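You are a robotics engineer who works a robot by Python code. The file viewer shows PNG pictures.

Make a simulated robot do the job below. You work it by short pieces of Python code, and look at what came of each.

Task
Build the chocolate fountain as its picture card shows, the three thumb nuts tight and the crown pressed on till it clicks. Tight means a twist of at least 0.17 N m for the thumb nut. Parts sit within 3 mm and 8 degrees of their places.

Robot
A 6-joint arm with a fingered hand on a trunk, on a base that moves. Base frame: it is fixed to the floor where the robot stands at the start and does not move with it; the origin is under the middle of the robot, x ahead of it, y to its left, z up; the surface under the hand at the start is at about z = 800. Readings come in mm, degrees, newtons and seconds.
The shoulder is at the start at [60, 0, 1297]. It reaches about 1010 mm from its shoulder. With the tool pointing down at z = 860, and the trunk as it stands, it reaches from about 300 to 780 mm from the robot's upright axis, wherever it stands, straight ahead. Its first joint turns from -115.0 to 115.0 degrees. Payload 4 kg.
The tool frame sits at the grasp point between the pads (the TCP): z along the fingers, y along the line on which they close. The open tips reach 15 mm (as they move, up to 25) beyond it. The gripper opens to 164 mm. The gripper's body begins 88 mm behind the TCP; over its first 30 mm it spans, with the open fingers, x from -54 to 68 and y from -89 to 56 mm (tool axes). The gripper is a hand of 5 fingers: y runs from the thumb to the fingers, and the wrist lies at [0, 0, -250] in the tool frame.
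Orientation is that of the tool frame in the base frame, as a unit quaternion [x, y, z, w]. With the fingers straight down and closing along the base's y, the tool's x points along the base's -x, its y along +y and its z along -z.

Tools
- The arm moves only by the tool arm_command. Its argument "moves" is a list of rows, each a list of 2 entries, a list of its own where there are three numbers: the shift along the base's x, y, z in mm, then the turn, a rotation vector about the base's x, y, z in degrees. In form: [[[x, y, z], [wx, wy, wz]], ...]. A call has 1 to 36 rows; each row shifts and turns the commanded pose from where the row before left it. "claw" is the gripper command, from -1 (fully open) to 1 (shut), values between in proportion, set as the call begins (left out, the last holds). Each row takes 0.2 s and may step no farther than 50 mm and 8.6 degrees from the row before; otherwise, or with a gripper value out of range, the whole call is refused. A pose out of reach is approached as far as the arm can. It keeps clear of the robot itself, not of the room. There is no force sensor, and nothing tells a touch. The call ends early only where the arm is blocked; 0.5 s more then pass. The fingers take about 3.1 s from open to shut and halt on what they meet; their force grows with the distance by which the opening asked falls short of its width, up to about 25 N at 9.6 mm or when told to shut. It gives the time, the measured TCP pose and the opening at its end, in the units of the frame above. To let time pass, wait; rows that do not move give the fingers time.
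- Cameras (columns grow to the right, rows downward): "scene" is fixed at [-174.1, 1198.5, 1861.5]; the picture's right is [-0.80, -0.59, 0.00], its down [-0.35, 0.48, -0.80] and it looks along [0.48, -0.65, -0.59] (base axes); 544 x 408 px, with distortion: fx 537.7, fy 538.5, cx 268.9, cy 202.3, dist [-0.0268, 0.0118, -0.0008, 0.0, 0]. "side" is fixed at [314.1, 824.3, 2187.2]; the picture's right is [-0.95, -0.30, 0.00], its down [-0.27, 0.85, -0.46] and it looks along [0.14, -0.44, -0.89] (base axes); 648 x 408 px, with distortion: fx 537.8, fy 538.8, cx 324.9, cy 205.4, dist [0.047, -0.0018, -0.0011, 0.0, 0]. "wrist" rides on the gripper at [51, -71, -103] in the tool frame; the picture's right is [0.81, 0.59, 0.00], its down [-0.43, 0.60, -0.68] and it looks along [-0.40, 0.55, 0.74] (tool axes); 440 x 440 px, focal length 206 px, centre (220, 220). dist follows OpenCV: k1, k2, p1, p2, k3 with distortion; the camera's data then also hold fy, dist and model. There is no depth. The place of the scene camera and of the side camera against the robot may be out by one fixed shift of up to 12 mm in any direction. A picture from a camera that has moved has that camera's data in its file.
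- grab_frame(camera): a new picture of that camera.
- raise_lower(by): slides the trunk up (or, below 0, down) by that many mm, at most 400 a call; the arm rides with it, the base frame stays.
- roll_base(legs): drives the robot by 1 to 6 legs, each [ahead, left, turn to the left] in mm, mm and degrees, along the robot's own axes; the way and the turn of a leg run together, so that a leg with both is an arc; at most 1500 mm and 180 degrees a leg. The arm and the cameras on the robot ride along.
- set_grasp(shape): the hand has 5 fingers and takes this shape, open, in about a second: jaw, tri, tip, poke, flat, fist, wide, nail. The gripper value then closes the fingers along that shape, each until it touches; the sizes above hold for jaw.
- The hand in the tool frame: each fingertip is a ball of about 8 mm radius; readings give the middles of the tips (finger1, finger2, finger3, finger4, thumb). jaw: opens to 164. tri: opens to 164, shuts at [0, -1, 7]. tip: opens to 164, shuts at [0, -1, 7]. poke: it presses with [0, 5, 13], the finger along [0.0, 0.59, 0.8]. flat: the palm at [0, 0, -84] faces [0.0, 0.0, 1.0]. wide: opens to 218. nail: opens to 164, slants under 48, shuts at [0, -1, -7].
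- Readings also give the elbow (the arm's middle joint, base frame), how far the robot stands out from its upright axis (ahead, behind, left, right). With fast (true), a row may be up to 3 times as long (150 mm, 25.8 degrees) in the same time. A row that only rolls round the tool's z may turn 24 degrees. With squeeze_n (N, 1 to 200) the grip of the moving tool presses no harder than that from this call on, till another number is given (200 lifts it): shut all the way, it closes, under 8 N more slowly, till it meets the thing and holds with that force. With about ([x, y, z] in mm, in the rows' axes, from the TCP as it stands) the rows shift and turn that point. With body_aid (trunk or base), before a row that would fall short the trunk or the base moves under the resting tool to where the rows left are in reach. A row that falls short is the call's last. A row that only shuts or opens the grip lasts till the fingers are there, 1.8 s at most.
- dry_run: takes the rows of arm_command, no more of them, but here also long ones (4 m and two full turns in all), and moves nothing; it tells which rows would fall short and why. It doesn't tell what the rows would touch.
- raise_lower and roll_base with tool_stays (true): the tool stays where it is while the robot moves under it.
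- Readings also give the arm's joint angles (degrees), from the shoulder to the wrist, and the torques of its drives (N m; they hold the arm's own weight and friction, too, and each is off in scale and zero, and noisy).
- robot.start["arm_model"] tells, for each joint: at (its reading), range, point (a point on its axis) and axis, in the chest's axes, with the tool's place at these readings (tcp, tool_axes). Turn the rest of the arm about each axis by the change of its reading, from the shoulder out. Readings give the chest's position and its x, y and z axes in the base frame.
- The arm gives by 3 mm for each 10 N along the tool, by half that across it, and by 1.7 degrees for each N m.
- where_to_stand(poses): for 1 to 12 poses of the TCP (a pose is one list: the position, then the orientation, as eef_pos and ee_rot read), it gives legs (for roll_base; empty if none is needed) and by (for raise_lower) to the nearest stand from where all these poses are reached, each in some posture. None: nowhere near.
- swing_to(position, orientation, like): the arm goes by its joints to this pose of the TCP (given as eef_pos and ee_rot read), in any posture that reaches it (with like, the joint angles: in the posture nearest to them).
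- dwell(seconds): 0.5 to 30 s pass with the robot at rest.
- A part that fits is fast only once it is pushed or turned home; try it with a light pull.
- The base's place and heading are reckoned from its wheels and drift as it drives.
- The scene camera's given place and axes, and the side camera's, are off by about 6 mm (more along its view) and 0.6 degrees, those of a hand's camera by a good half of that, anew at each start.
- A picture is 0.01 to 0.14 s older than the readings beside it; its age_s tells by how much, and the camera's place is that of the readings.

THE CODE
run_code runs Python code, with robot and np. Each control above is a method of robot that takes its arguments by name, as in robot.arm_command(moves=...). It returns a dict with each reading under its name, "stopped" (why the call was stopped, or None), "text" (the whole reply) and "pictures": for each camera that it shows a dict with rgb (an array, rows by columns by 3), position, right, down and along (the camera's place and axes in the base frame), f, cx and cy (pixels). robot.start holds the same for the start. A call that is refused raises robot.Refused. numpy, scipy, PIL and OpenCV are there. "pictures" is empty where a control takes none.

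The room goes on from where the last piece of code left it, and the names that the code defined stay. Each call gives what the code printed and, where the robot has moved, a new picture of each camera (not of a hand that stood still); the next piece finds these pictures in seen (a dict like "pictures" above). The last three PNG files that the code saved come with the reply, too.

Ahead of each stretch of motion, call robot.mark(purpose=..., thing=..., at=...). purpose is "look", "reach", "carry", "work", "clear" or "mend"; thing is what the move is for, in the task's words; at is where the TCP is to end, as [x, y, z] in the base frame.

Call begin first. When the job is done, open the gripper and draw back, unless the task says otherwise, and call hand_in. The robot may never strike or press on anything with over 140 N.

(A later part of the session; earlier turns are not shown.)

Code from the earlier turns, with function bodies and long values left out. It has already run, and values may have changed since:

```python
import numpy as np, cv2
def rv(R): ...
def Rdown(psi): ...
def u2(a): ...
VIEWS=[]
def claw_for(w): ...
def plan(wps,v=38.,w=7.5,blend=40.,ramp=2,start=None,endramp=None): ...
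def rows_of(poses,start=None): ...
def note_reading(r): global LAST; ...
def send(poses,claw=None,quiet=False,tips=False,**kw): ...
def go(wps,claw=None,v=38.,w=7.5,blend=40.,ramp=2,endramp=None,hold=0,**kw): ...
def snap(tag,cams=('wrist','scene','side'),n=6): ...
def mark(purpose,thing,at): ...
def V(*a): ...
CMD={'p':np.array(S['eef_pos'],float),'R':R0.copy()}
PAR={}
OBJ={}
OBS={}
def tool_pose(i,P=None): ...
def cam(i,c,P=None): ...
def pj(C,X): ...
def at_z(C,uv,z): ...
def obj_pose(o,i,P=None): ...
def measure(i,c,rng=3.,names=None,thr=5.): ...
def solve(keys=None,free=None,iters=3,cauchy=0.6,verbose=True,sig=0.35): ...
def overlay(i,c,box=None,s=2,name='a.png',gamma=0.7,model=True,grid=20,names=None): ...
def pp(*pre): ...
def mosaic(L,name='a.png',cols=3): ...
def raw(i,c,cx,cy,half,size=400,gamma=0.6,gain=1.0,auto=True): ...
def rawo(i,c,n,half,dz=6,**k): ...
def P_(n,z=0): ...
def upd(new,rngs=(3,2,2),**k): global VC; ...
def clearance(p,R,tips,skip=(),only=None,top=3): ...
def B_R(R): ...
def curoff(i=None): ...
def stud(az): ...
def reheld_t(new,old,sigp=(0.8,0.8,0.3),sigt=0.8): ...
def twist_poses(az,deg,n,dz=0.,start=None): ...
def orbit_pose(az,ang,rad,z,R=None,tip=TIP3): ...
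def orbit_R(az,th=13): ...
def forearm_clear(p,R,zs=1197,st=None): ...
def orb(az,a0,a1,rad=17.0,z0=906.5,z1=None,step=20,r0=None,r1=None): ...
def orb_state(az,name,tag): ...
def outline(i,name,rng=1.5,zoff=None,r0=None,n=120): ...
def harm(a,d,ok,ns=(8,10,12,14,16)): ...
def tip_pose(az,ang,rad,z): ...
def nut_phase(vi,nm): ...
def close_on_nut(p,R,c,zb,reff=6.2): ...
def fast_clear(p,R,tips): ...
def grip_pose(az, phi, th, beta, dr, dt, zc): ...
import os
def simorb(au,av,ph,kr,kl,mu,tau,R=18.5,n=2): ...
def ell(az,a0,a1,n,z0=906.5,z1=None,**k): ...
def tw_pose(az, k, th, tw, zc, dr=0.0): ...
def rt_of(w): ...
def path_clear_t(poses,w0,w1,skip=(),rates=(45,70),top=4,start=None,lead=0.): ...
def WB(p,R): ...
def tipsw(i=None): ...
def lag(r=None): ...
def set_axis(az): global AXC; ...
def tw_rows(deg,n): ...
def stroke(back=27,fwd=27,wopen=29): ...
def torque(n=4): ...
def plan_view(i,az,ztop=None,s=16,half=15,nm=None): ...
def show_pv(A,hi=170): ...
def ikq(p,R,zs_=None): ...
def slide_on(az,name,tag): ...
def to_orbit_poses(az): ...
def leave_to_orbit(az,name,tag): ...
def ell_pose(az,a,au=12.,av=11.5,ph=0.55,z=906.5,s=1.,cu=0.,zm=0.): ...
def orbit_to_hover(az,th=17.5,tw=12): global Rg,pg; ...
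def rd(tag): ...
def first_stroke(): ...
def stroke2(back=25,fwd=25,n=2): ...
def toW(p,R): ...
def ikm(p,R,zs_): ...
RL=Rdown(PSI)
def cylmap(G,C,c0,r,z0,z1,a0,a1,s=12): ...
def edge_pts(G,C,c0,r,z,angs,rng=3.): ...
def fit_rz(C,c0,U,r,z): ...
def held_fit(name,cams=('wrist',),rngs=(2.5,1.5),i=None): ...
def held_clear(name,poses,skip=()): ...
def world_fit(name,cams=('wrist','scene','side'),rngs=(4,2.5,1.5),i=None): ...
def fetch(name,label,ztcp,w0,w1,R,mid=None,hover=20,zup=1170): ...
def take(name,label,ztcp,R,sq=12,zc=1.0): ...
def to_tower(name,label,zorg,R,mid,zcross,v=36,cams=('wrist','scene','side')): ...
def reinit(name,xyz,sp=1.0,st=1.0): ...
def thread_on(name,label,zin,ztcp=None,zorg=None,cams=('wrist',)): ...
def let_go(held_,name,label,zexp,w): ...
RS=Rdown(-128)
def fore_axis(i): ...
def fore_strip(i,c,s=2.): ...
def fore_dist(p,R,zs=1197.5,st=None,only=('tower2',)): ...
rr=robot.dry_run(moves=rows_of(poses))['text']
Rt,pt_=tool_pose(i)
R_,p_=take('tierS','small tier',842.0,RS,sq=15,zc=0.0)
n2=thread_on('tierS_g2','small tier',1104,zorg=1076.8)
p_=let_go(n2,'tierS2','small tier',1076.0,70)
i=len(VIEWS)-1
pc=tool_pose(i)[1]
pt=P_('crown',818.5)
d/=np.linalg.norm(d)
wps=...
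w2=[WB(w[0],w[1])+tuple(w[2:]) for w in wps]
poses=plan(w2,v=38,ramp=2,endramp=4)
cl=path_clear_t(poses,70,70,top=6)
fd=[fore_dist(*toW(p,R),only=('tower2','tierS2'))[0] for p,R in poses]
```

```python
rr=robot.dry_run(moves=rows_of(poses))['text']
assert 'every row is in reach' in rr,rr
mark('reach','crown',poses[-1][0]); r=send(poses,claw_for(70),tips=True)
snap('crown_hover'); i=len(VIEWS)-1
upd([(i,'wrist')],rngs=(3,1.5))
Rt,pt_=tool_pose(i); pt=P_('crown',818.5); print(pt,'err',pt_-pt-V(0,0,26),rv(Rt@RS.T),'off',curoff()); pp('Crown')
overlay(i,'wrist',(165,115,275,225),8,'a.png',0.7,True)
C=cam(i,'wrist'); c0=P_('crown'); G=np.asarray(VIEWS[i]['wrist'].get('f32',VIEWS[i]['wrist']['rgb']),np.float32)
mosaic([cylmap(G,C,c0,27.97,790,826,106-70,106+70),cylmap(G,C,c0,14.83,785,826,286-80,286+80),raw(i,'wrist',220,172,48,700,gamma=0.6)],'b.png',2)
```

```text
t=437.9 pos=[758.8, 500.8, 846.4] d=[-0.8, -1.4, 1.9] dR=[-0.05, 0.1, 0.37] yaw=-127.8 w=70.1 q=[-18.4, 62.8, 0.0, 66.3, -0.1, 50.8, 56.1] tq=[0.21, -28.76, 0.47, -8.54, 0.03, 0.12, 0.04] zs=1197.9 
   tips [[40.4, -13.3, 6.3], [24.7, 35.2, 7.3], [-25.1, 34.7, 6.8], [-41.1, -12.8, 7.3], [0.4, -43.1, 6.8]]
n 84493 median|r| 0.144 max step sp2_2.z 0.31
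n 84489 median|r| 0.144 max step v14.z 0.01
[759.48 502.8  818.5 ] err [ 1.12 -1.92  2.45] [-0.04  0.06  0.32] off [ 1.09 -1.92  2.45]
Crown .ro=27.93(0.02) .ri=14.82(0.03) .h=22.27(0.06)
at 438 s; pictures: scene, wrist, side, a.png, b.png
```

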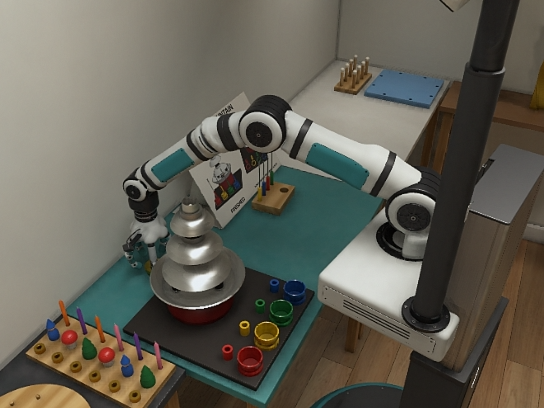

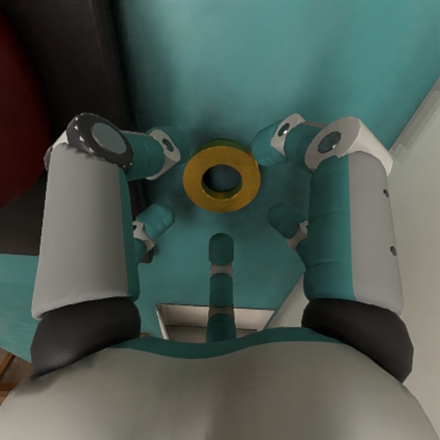

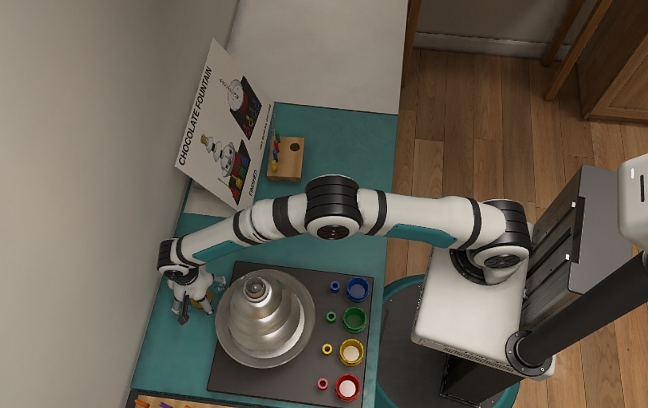

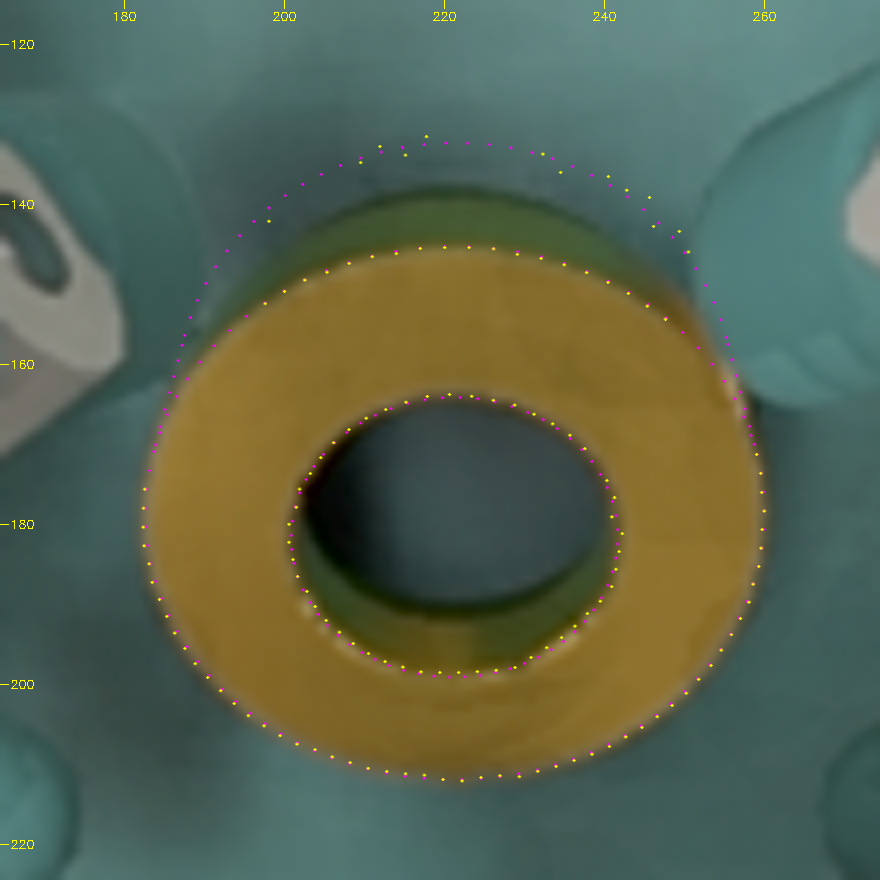

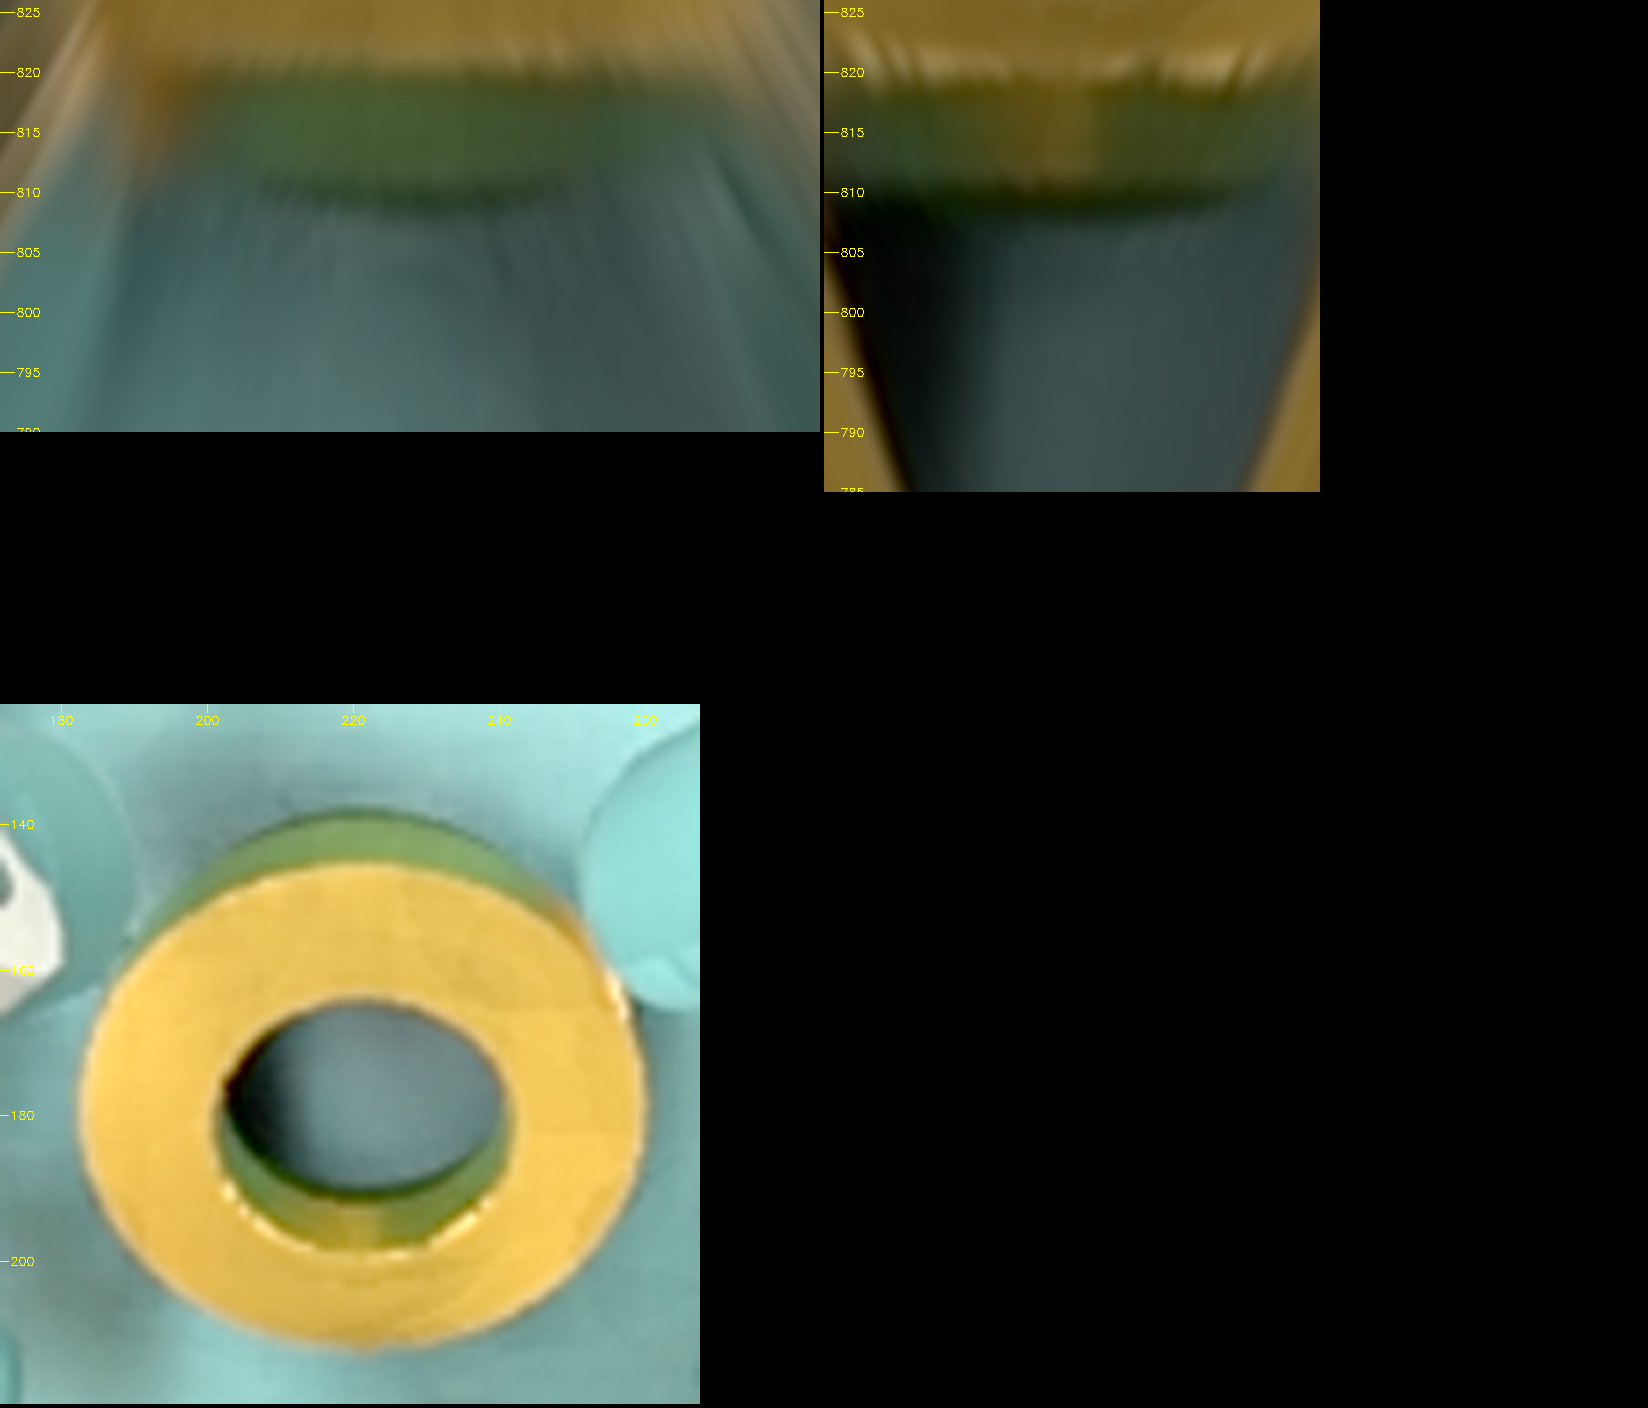

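```python
zt=obj_pose(OBJ['crown'],i)[1][2]
U=edge_pts(G,C,c0,24.3,zt,np.arange(106-45,106+46,5),2.5); print('outer lower',fit_rz(C,c0,U,24.3,zt),np.round([np.hypot(*(at_z(C,u,zt)-c0)[:2]) for u in U],1))
U=edge_pts(G,C,c0,14.8,810.3,np.arange(286-60,286+61,6),1.5); print('inner lower',fit_rz(C,c0,U,14.8,810))
U=edge_pts(G,C,c0,19.5,zt,np.arange(286-25,286+26,5),1.5); print('inner sleeve',np.round([np.hypot(*(at_z(C,u,zt)-c0)[:2]) for u in U],1))
print(OBJ['crown']['prof'],OBJ['crown']['edges'],OBJ['crown']['sils'])
j=[k for k,v in enumerate(VIEWS) if v['tag'] in('tierS_hover','tierS_low','st1_tw1')]
mosaic([rawo(k,'wrist','crown',32,dz=10,size=600) for k in j],'b.png',3)
```

```text
outer lower (array([ 25.53, 801.88]), np.float64(0.12)) [24.5 24.6 24.3 24.4 24.2 24.2 24.1 24.  24.2 24.1 23.9 23.7 23.9 24.  24.1 24.1 24.6 24.1 24.7]
inner lower (array([ 14.53, 811.17]), np.float64(0.16))
inner sleeve [20.  20.3 20.3 20.6 20.6 20.6 20.6 20.5 20.5 20.5 20.5]
[('Crown.ri', 0.0), ('Crown.ro', 0.0), ('Crown.ro', 'Crown.h'), ('Crown.ri', 'Crown.h')] [1, 2, 3] [1]
at 438 s; pictures: b.png
```

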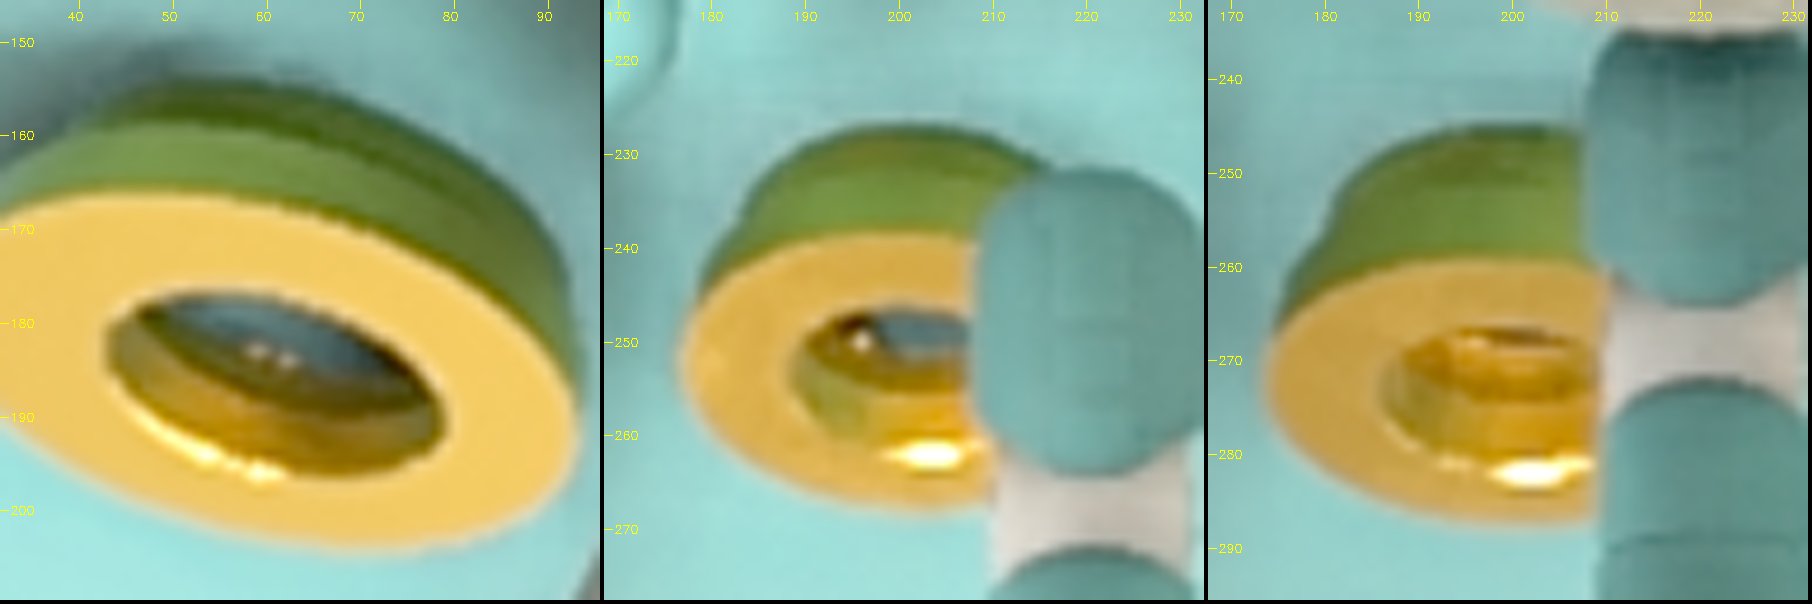

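```python
o=OBJ['crown']; o['prof']=[(20.5,0.),(24.05,0.),(24.05,12.2),('Crown.ro',12.2),('Crown.ro','Crown.h'),('Crown.ri','Crown.h'),('Crown.ri',12.2),(19.5,12.2)]; o['edges']=[1,4,5]; o['sils']=[1,3]
for kk in [kk for kk in OBS if kk[2]=='crown']: del OBS[kk]
for k in [0,33]+list(range(len(VIEWS)-9,len(VIEWS))):
    for c in ('wrist','scene','side'):
        if c in VIEWS[k]: measure(k,c,1.5,names=['crown'])
solve([kk for kk in OBS if kk[2]=='crown'],free=lambda n:n.split('.')[0] in('crown',),verbose=False); pp('crown')
R_,p_=take('crown','crown',821.5,RS,sq=25,zc=0.8)
i=len(VIEWS)-1; overlay(i,'wrist',(165,135,275,245),7,'c.png',0.7,True)
assert np.hypot(*np.degrees(R_[:2,2]))<2.5 and 48<LAST['grip_width']<57
OFFT=V(1.6,-0.6,0)
to_tower('crown_g','crown',1142.5,RS,[(P_('crown',1040)-V(4,0,0),RS,80)],1192)
```

```text
crown .x=759.48(0.05) .y=502.84(0.06)
n 81068 median|r| 0.146 max step scene.y 0.66
err [ 0.54 -0.27 -0.28]
t=440.5 pos=[759.0, 503.3, 821.5] d=[0.2, -0.4, 3.2] dR=[-0.05, 0.1, 0.36] yaw=-127.8 w=49.9 q=[-18.6, 65.7, 0.0, 64.9, 0.0, 49.3, 56.2] tq=[0.84, -28.41, 0.45, -8.17, -0.02, 0.01, 0.03] zs=1197.8 
   tips [[30.7, -9.8, 6.2], [18.2, 27.5, 5.8], [-18.6, 25.8, 6.5], [-30.3, -9.6, 6.2], [0.2, -32.2, 5.4]]
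crown_g at [759.56 504.   798.54] -F [196.27 -18.8 ] tilt [-0.38  0.42] tcp [759.82 503.25 821.12] off [ 1.2  -1.14  2.87] in hand [ -0.25   0.75 -22.58  -0.42  -0.38] sd [0.17 0.25 0.25 0.34 0.47]
20 [(0.9, 'table'), (12.3, 'table'), (32.2, 'table'), (48.8, 'basin'), (47.0, 'basin'), (51.9, 'basin'), (67.2, 'basin'), (90.6, 'tierM2'), (91.3, 'tierM2'), (88.2, 'tierS2'), (86.2, 'tierS2'), (87.0, 'tierS2'), (77.2, 'tower2'), (50.6, 'tower2'), (32.1, 'tower2'), (29.3, 'tower2'), (27.2, 'tower2'), (16.1, 'tower2'), (6.7, 'tower2'), (2.1, 'tower2')] [(12.3, 'tower2', 'f2dist', 19), (14.0, 'table', 'f1dist', 0), (19.2, 'basin', 'f5prox', 2)]
t=444.9 pos=[562.0, 521.8, 1169.8] d=[-0.1, -0.7, 4.7] dR=[-0.05, 0.1, 0.37] yaw=-127.8 w=50.1 q=[-27.8, 11.3, 0.0, 100.8, 0.0, 67.8, 65.5] tq=[0.89, -16.26, 0.54, -9.36, 0.06, -0.05, -0.04] zs=1197.9 
   tips [[30.8, -9.9, 5.5], [18.2, 27.5, 5.8], [-18.6, 25.8, 6.5], [-29.8, -8.9, 6.0], [-0.1, -30.7, 5.9]]
crown_g2 at [ 563.19  522.33 1146.42] -F [-0.1  -0.46] tilt [-0.66  0.41] tcp [ 563.15  521.72 1168.65] off [ 1.22 -0.92  3.57] in hand [ -0.14   0.8  -22.22   0.07  -0.17] sd [0.18 0.26 0.27 0.42 0.52]
at 445 s; pictures: scene, wrist, side, c.png, a.png, b.png
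```

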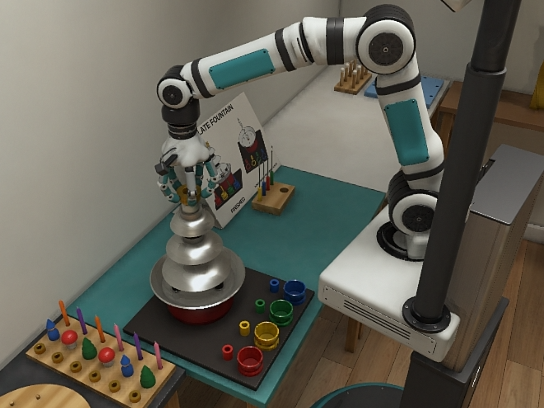

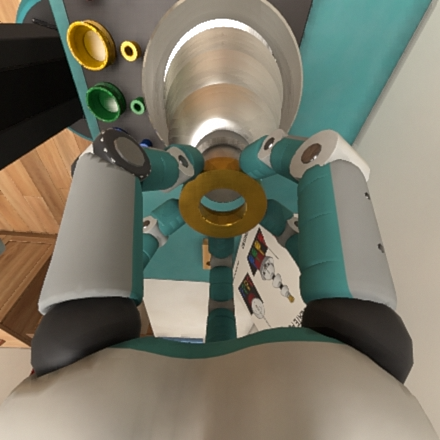

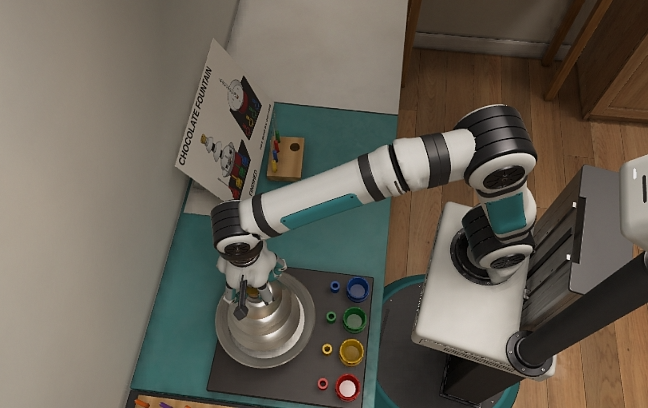

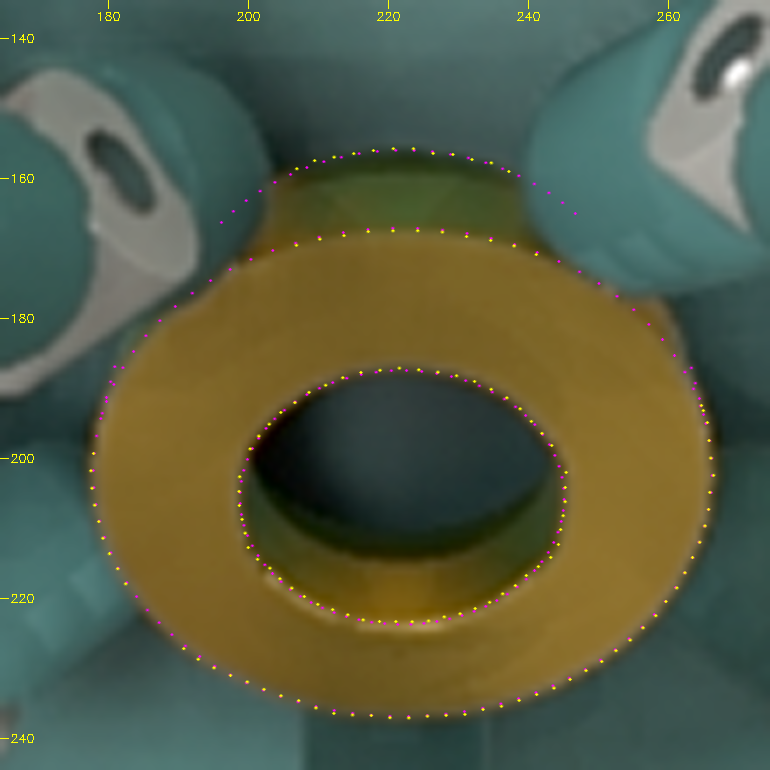

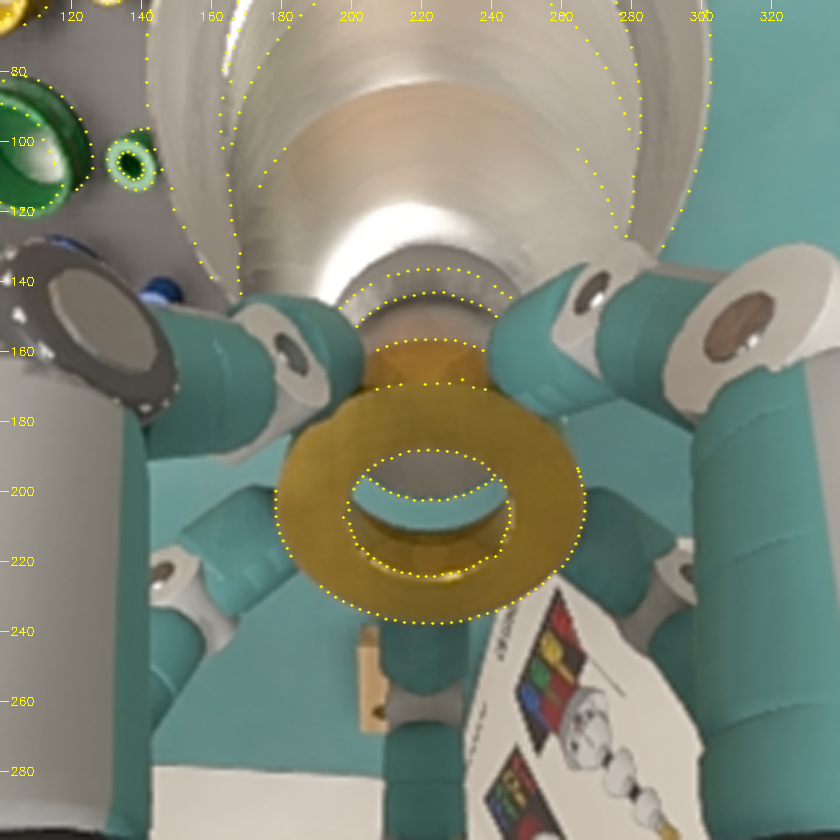

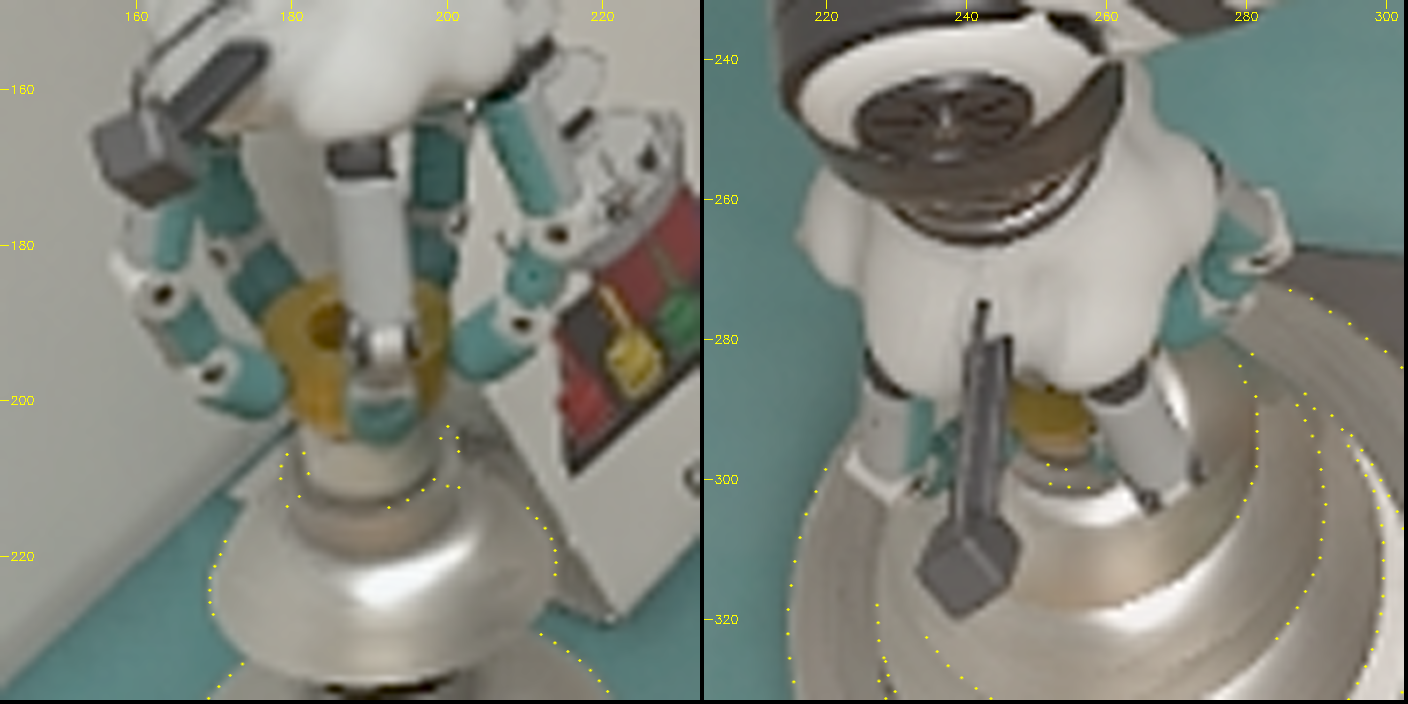

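```python
CN=['crown_g2']; T0=np.array(LAST['joint torques'])
def crown_step(dz,tag,dxy=(0,0),v=4,cams=('wrist',),purpose='work'):
    pt_=CMD['p']+V(dxy[0],dxy[1],dz); mark(purpose,'crown',pt_)
    go([(pt_,CMD['R'])],v=v,ramp=0,quiet=True)
    snap(tag,cams=cams); i=len(VIEWS)-1; n=f'crown_{i}'
    reheld_t(n,CN[-1],sigp=(.6,.6,1.5),sigt=1.0); CN.append(n); R_,p_=held_fit(n,cams,rngs=(3,2,1.2))
    dT=np.array(LAST['joint torques'])-T0; print('   dT',dT.round(1),'Fz~',round(dT[1]/0.55,1),'w',LAST['grip_width'],'tipz',[t[2] for t in LAST['fingertips']])
    return p_,overlay(i,'wrist',(165,125,275,245),5,None,0.7,True)
p_,a=crown_step(-15,'crown_on',dxy=(0.1,0.45),purpose='carry'); L=[a]
p_,a=crown_step(-5.5,'crown_p1'); L.append(a)
mosaic(L,'a.png',2)
```

```text
crown_155 at [ 563.35  523.03 1131.09] -F [0.06 0.23] tilt [-0.79  0.48] tcp [ 563.34  522.29 1153.19] off [ 1.31 -0.8   3.11] in hand [ -0.21   0.91 -22.1   -0.04  -0.2 ] sd [0.16 0.25 0.26 0.4  0.49]
   dT [-0.3  0.5 -0.  -0.7 -0.1 -0.   0. ] Fz~ 0.9 w 50.1 tipz [5.5, 5.8, 6.5, 6.0, 5.9]
crown_156 at [ 563.27  523.02 1128.52] -F [-0.03  0.22] tilt [-0.91  0.62] tcp [ 563.13  522.33 1150.52] off [ 1.1  -0.76  5.94] in hand [ -0.22   0.85 -22.    -0.2    0.02] sd [0.17 0.31 0.29 0.41 0.48]
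   dT [ 0.4  2.8 -0.1  2.  -0.3  0.2 -0. ] Fz~ 5.0 w 50.0 tipz [5.5, 5.8, 6.5, 6.0, 5.9]
at 447 s; pictures: scene, wrist, side, a.png
```

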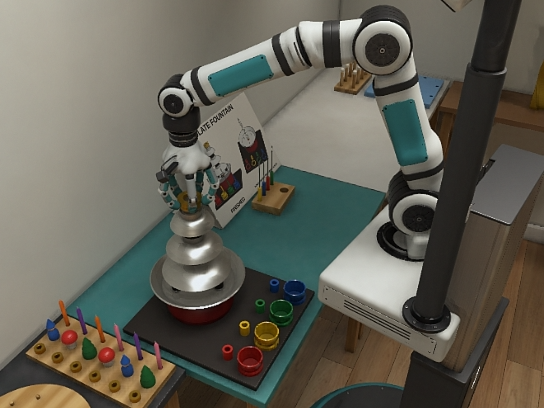

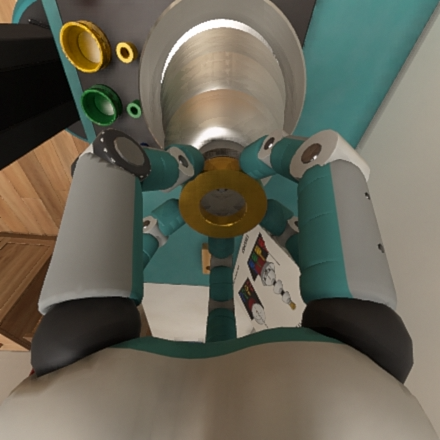

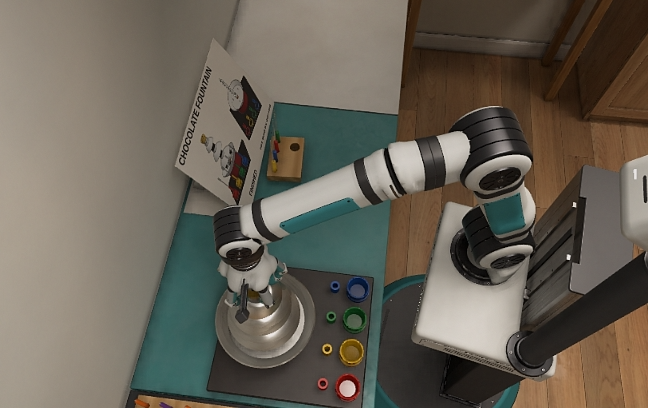

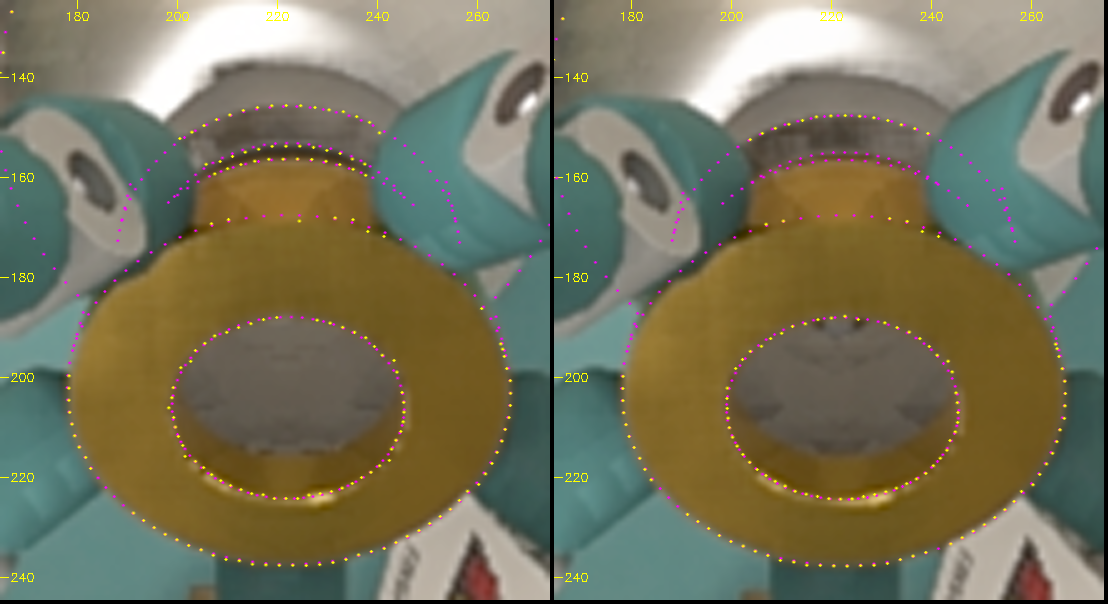

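```python
p_,a=crown_step(-7,'crown_p2',v=3); L.append(a)
mosaic(L[-2:],'a.png',2)
```

```text
crown_157 at [ 563.26  522.84 1128.25] -F [-0.04  0.05] tilt [-0.63  0.45] tcp [ 563.16  522.22 1149.88] off [ 1.13 -0.88 12.3 ] in hand [ -0.3    0.8  -21.62   0.03   0.43] sd [0.17 0.32 0.3  0.41 0.48]
   dT [ 0.3  9.2  0.3  6.5 -0.4 -0.1  0. ] Fz~ 16.7 w 50.1 tipz [5.5, 5.8, 6.5, 6.0, 5.9]
at 448 s; pictures: scene, wrist, side, a.png
```

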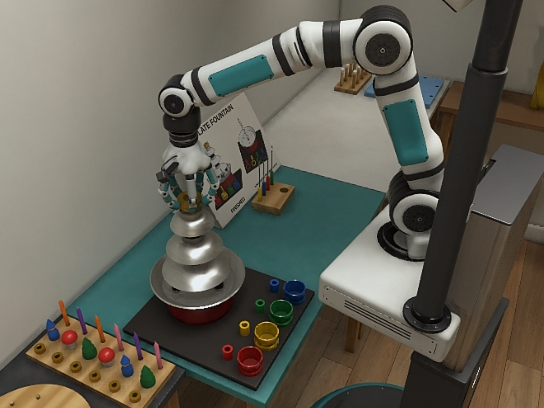

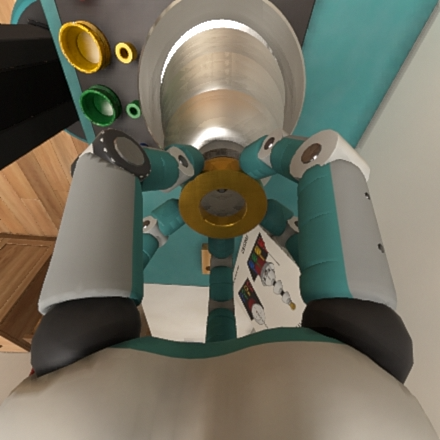

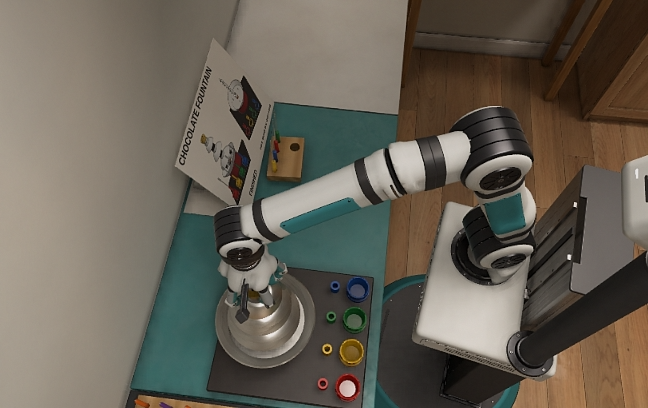

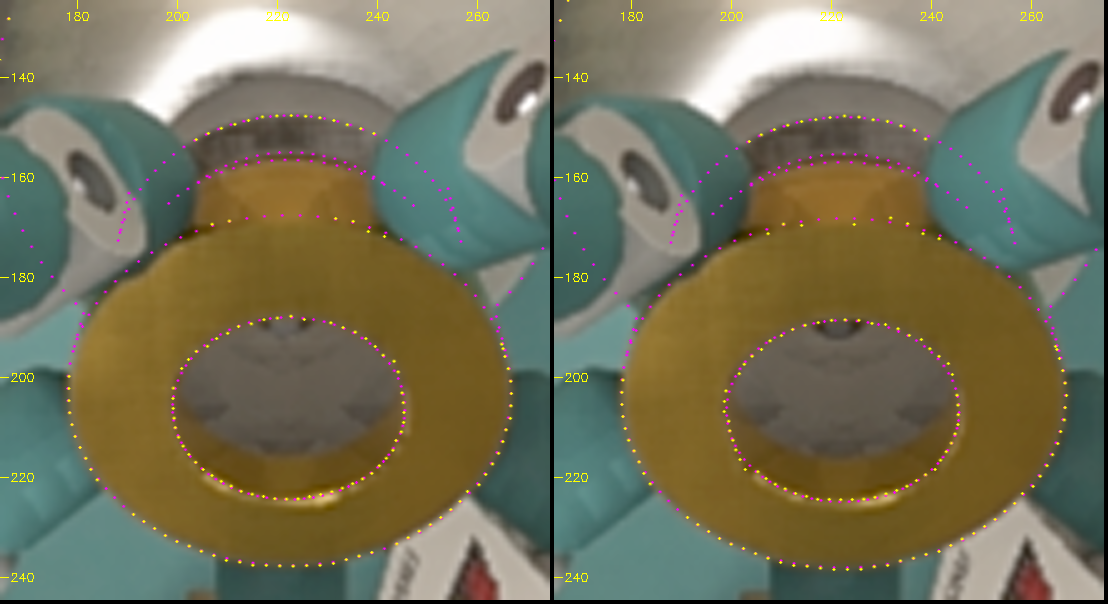

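```python
p_,a=crown_step(-4,'crown_p3',v=3); L=[a]
off=curoff(); dz=off[2]-1.5+3.5
p_,a=crown_step(dz,'crown_pull',v=6); L.append(a)
mosaic(L,'a.png',2)
```

```text
crown_158 at [ 563.22  523.   1128.56] -F [-0.08  0.2 ] tilt [-0.78  0.5 ] tcp [ 563.04  522.37 1149.59] off [ 1.02 -0.72 16.01] in hand [ -0.12   0.77 -21.03  -0.12   0.02] sd [0.17 0.32 0.3  0.41 0.48]
   dT [ 0.1 12.9 -0.3  9.4 -0.3 -0.3  0.1] Fz~ 23.5 w 50.9 tipz [5.5, 5.8, 6.4, 4.9, 5.9]
crown_159 at [ 562.82  522.78 1134.25] -F [-0.47 -0.01] tilt [-0.69  0.59] tcp [ 562.76  521.87 1155.99] off [ 0.73 -1.22  4.4 ] in hand [ -0.11   1.19 -21.73   0.15  -0.22] sd [0.16 0.25 0.26 0.38 0.48]
   dT [ 0.1  0.   0.1 -1.  -0.1  0.1 -0. ] Fz~ 0.1 w 50.5 tipz [6.1, 5.8, 6.4, 6.6, 5.9]
at 450 s; pictures: scene, wrist, side, a.png
```

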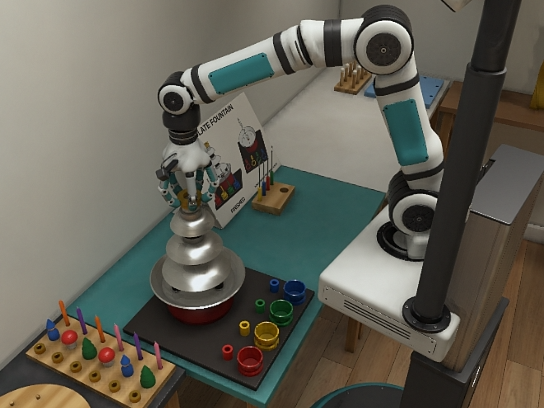

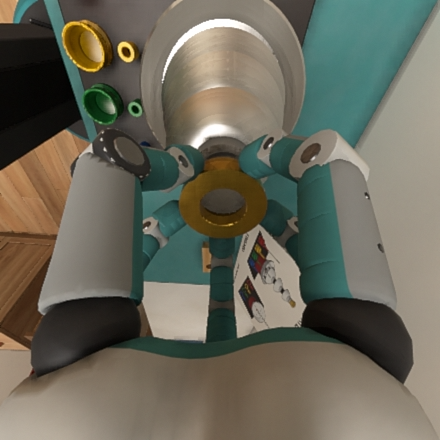

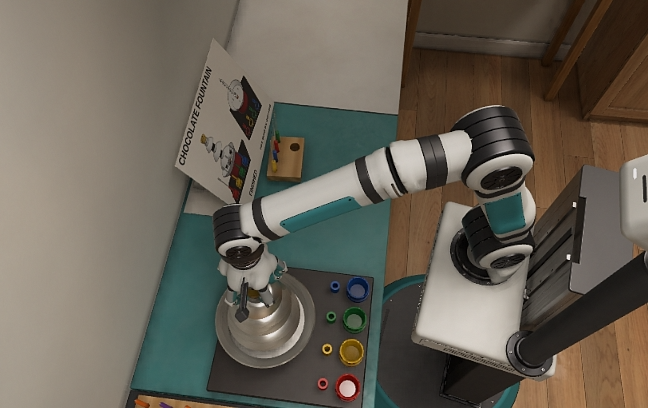

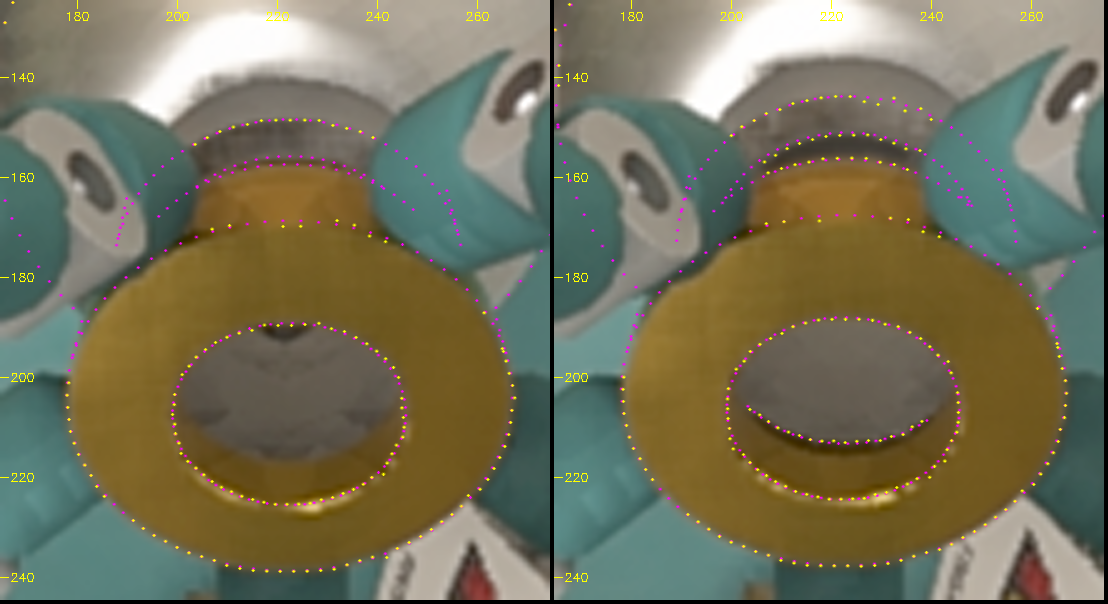

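```python
def obj_edge_fit(i,name,r,z,angs,rng=1.5,fix=None):
    C=cam(i,'wrist'); R_,p_=obj_pose(OBJ[name],i); d=VIEWS[i]['wrist']; G=np.asarray(d.get('f32',d['rgb']),np.float32); res=[]
    for a in angs:
        f=lambda rr,zz,aa=a:pj(C,p_+R_@(rr*u2(aa)+V(0,0,zz)))[0]
        u=f(r,z); t=f(r,z,a+1)-u; n=np.array([t[1],-t[0]]); n/=np.linalg.norm(n)
        s=np.arange(-rng,rng+.01,.1); q=(u+s[:,None]*n).astype(np.float32); pf=cv2.remap(G,q[None,:,0],q[None,:,1],cv2.INTER_LANCZOS4)[0]
        g=np.linalg.norm(pf[8:]-pf[:-8],axis=1); w=np.maximum(g-0.6*g.max(),0); o=(w*s[4:-4]).sum()/w.sum()
        res.append((o,(f(r+1,z)-u)@n,(f(r,z+1)-u)@n))
    res=np.array(res); return res
def ang_far(i,name):
    C=cam(i,'wrist'); R_,p_=obj_pose(OBJ[name],i); d=R_.T@(p_-C['o']); return np.degrees(np.arctan2(d[1],d[0]))
for k,nm in ((154,'crown_g2'),(153,'crown_g'),(159,'crown_159'),(158,'crown_158'),(156,'crown_156')):
    a0=ang_far(k,nm); r1=obj_edge_fit(k,nm,14.82,12.3,np.arange(a0-45,a0+46,5),2.0)
    print(k,VIEWS[k]['tag'],'underside z',np.round(12.3+r1[:,0]/r1[:,2],1))
for k in (147,148,149,150,154,159):
    a0=ang_far(k,'tower2'); r1=obj_edge_fit(k,'tower2',PAR['Tow.rt'],PAR['Tow.h'],np.arange(a0-40,a0+41,10),2.0); print(k,VIEWS[k]['tag'],np.round(obj_pose(OBJ['tower2'],k)[1][2]+PAR['Tow.h']+r1[:,0]/r1[:,2],1))
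```

```text
154 crown_g_over underside z [12.7 13.  13.  13.  13.  12.8 12.8 12.8 12.8 12.9 12.8 12.9 13.  12.9 12.6 12.9 12.8 12.7 12.2]
153 crown_grip underside z [12.7 12.8 12.6 12.7 12.7 12.7 12.7 12.4 12.7 12.6 12.7 12.5 12.6 12.6 12.6 12.5 12.5 12.6 12.5]
159 crown_pull underside z [10.8 10.9 11.3 11.6 12.4 12.1 12.1 12.8 12.6 12.4 12.4 12.7 12.5 10.9 11.4 10.7 11.1 11.5 11. ]
158 crown_p3 underside z [13.1 13.1 13.3 13.  13.1 12.5 12.4 12.7 12.8 12.8 12.7 12.4 12.9 12.9 13.2 12.9 13.2 13.1 12.8]
156 crown_p1 underside z [13.4 13.3 13.2 13.  13.4 13.1 12.5 12.8 12.9 12.8 12.7 12.4 12.3 13.1 13.3 13.1 12.9 13.  13. ]
147 tierS_g_over [1141.2 1141.  1140.8 1141.2 1140.4 1141.  1140.7 1141.1 1141. ]
148 tierS_g2_in [1141.7 1140.7 1141.5 1141.1 1140.9 1140.8 1141.4 1140.6 1140.6]
149 tierS_g2_down [1140.8 1141.9 1140.7 1141.1 1141.  1140.9 1141.  1141.  1142.3]
150 tierS2_done [1141.1 1142.1 1141.1 1140.9 1141.1 1141.1 1141.2 1140.8 1142.3]
154 crown_g_over [1140.9 1141.2 1140.9 1141.2 1140.4 1141.2 1141.  1141.2 1141.3]
159 crown_pull [1140.8 1140.7 1140.7 1140.6 1140.8 1140.5 1140.8 1141.4 1140.3]
at 450 s; pictures: none, as the robot has not moved
```

```python
p_,a=crown_step(9.5,'crown_clear',dxy=(0.2,0),v=5,purpose='mend'); OFFUP=curoff()[2]
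p_,a=crown_step(-(p_[2]-1131.6)-0.6,'crown_on2',v=6,purpose='work')
L=[]
for k in range(5):
    p_,a=crown_step(-1.4,f'crown_q{k}',v=3); L.append(a)
    if p_[2]<1128.8: break
mosaic(L,'a.png',3)
```

```text
crown_160 at [ 563.73  522.31 1142.68] -F [ 0.43 -0.48] tilt [-0.61  0.72] tcp [ 563.62  521.63 1164.62] off [ 1.39 -1.46  3.53] in hand [ -0.13   0.9  -21.93  -0.15  -0.  ] sd [0.16 0.26 0.27 0.41 0.49]
   dT [-0.8 -0.1  0.4 -0.2 -0.1  0.1  0. ] Fz~ -0.1 w 50.5 tipz [6.1, 5.8, 6.4, 6.6, 5.9]
crown_161 at [ 563.19  522.73 1130.73] -F [-0.1  -0.07] tilt [-0.71  0.73] tcp [ 563.14  521.95 1152.69] off [ 0.91 -1.14  3.28] in hand [ -0.15   1.07 -21.94   0.04  -0.17] sd [0.16 0.25 0.26 0.42 0.5 ]
   dT [ 0.7 -0.  -0.  -0.5 -0.2  0.1  0. ] Fz~ -0.1 w 50.4 tipz [6.1, 5.8, 6.4, 6.6, 5.9]
crown_162 at [ 563.65  523.18 1129.96] -F [0.36 0.39] tilt [-0.87  0.58] tcp [ 563.56  522.43 1151.91] off [ 1.33 -0.66  3.9 ] in hand [ -0.21   1.04 -21.94   0.18  -0.08] sd [0.16 0.26 0.27 0.42 0.5 ]
   dT [ 0.8 -0.7  0.3 -0.1 -0.1 -0.  -0.1] Fz~ -1.2 w 50.4 tipz [6.1, 5.8, 6.4, 5.6, 5.9]
crown_163 at [ 563.49  522.74 1129.63] -F [ 0.2  -0.05] tilt [-0.93  0.59] tcp [ 563.37  521.97 1151.49] off [ 1.14 -1.12  4.89] in hand [ -0.23   0.98 -21.85  -0.05  -0.01] sd [0.16 0.25 0.26 0.43 0.5 ]
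   dT [-0.3  0.9  0.4  0.7 -0.2  0.2  0.1] Fz~ 1.6 w 50.8 tipz [6.1, 5.8, 6.4, 5.6, 5.9]
crown_164 at [ 563.47  522.81 1129.  ] -F [0.18 0.01] tilt [-0.87  0.56] tcp [ 563.43  522.07 1150.78] off [ 1.21 -1.02  5.57] in hand [ -0.29   0.97 -21.77   0.03   0.01] sd [0.16 0.26 0.27 0.41 0.48]
   dT [ 0.2  1.7  0.   0.5 -0.2 -0.2  0.1] Fz~ 3.0 w 50.8 tipz [6.1, 5.8, 6.4, 5.6, 5.9]
crown_165 at [ 563.31  523.04 1128.5 ] -F [0.02 0.25] tilt [-0.94  0.52] tcp [ 563.29  522.32 1150.32] off [ 1.07 -0.77  6.51] in hand [ -0.31   0.92 -21.81  -0.01  -0.07] sd [0.17 0.32 0.3  0.42 0.48]
   dT [ 0.5  3.   0.2  0.9 -0.3 -0.4  0.1] Fz~ 5.5 w 50.8 tipz [6.9, 5.8, 6.4, 5.6, 5.9]
at 453 s; pictures: scene, wrist, side, a.png
```

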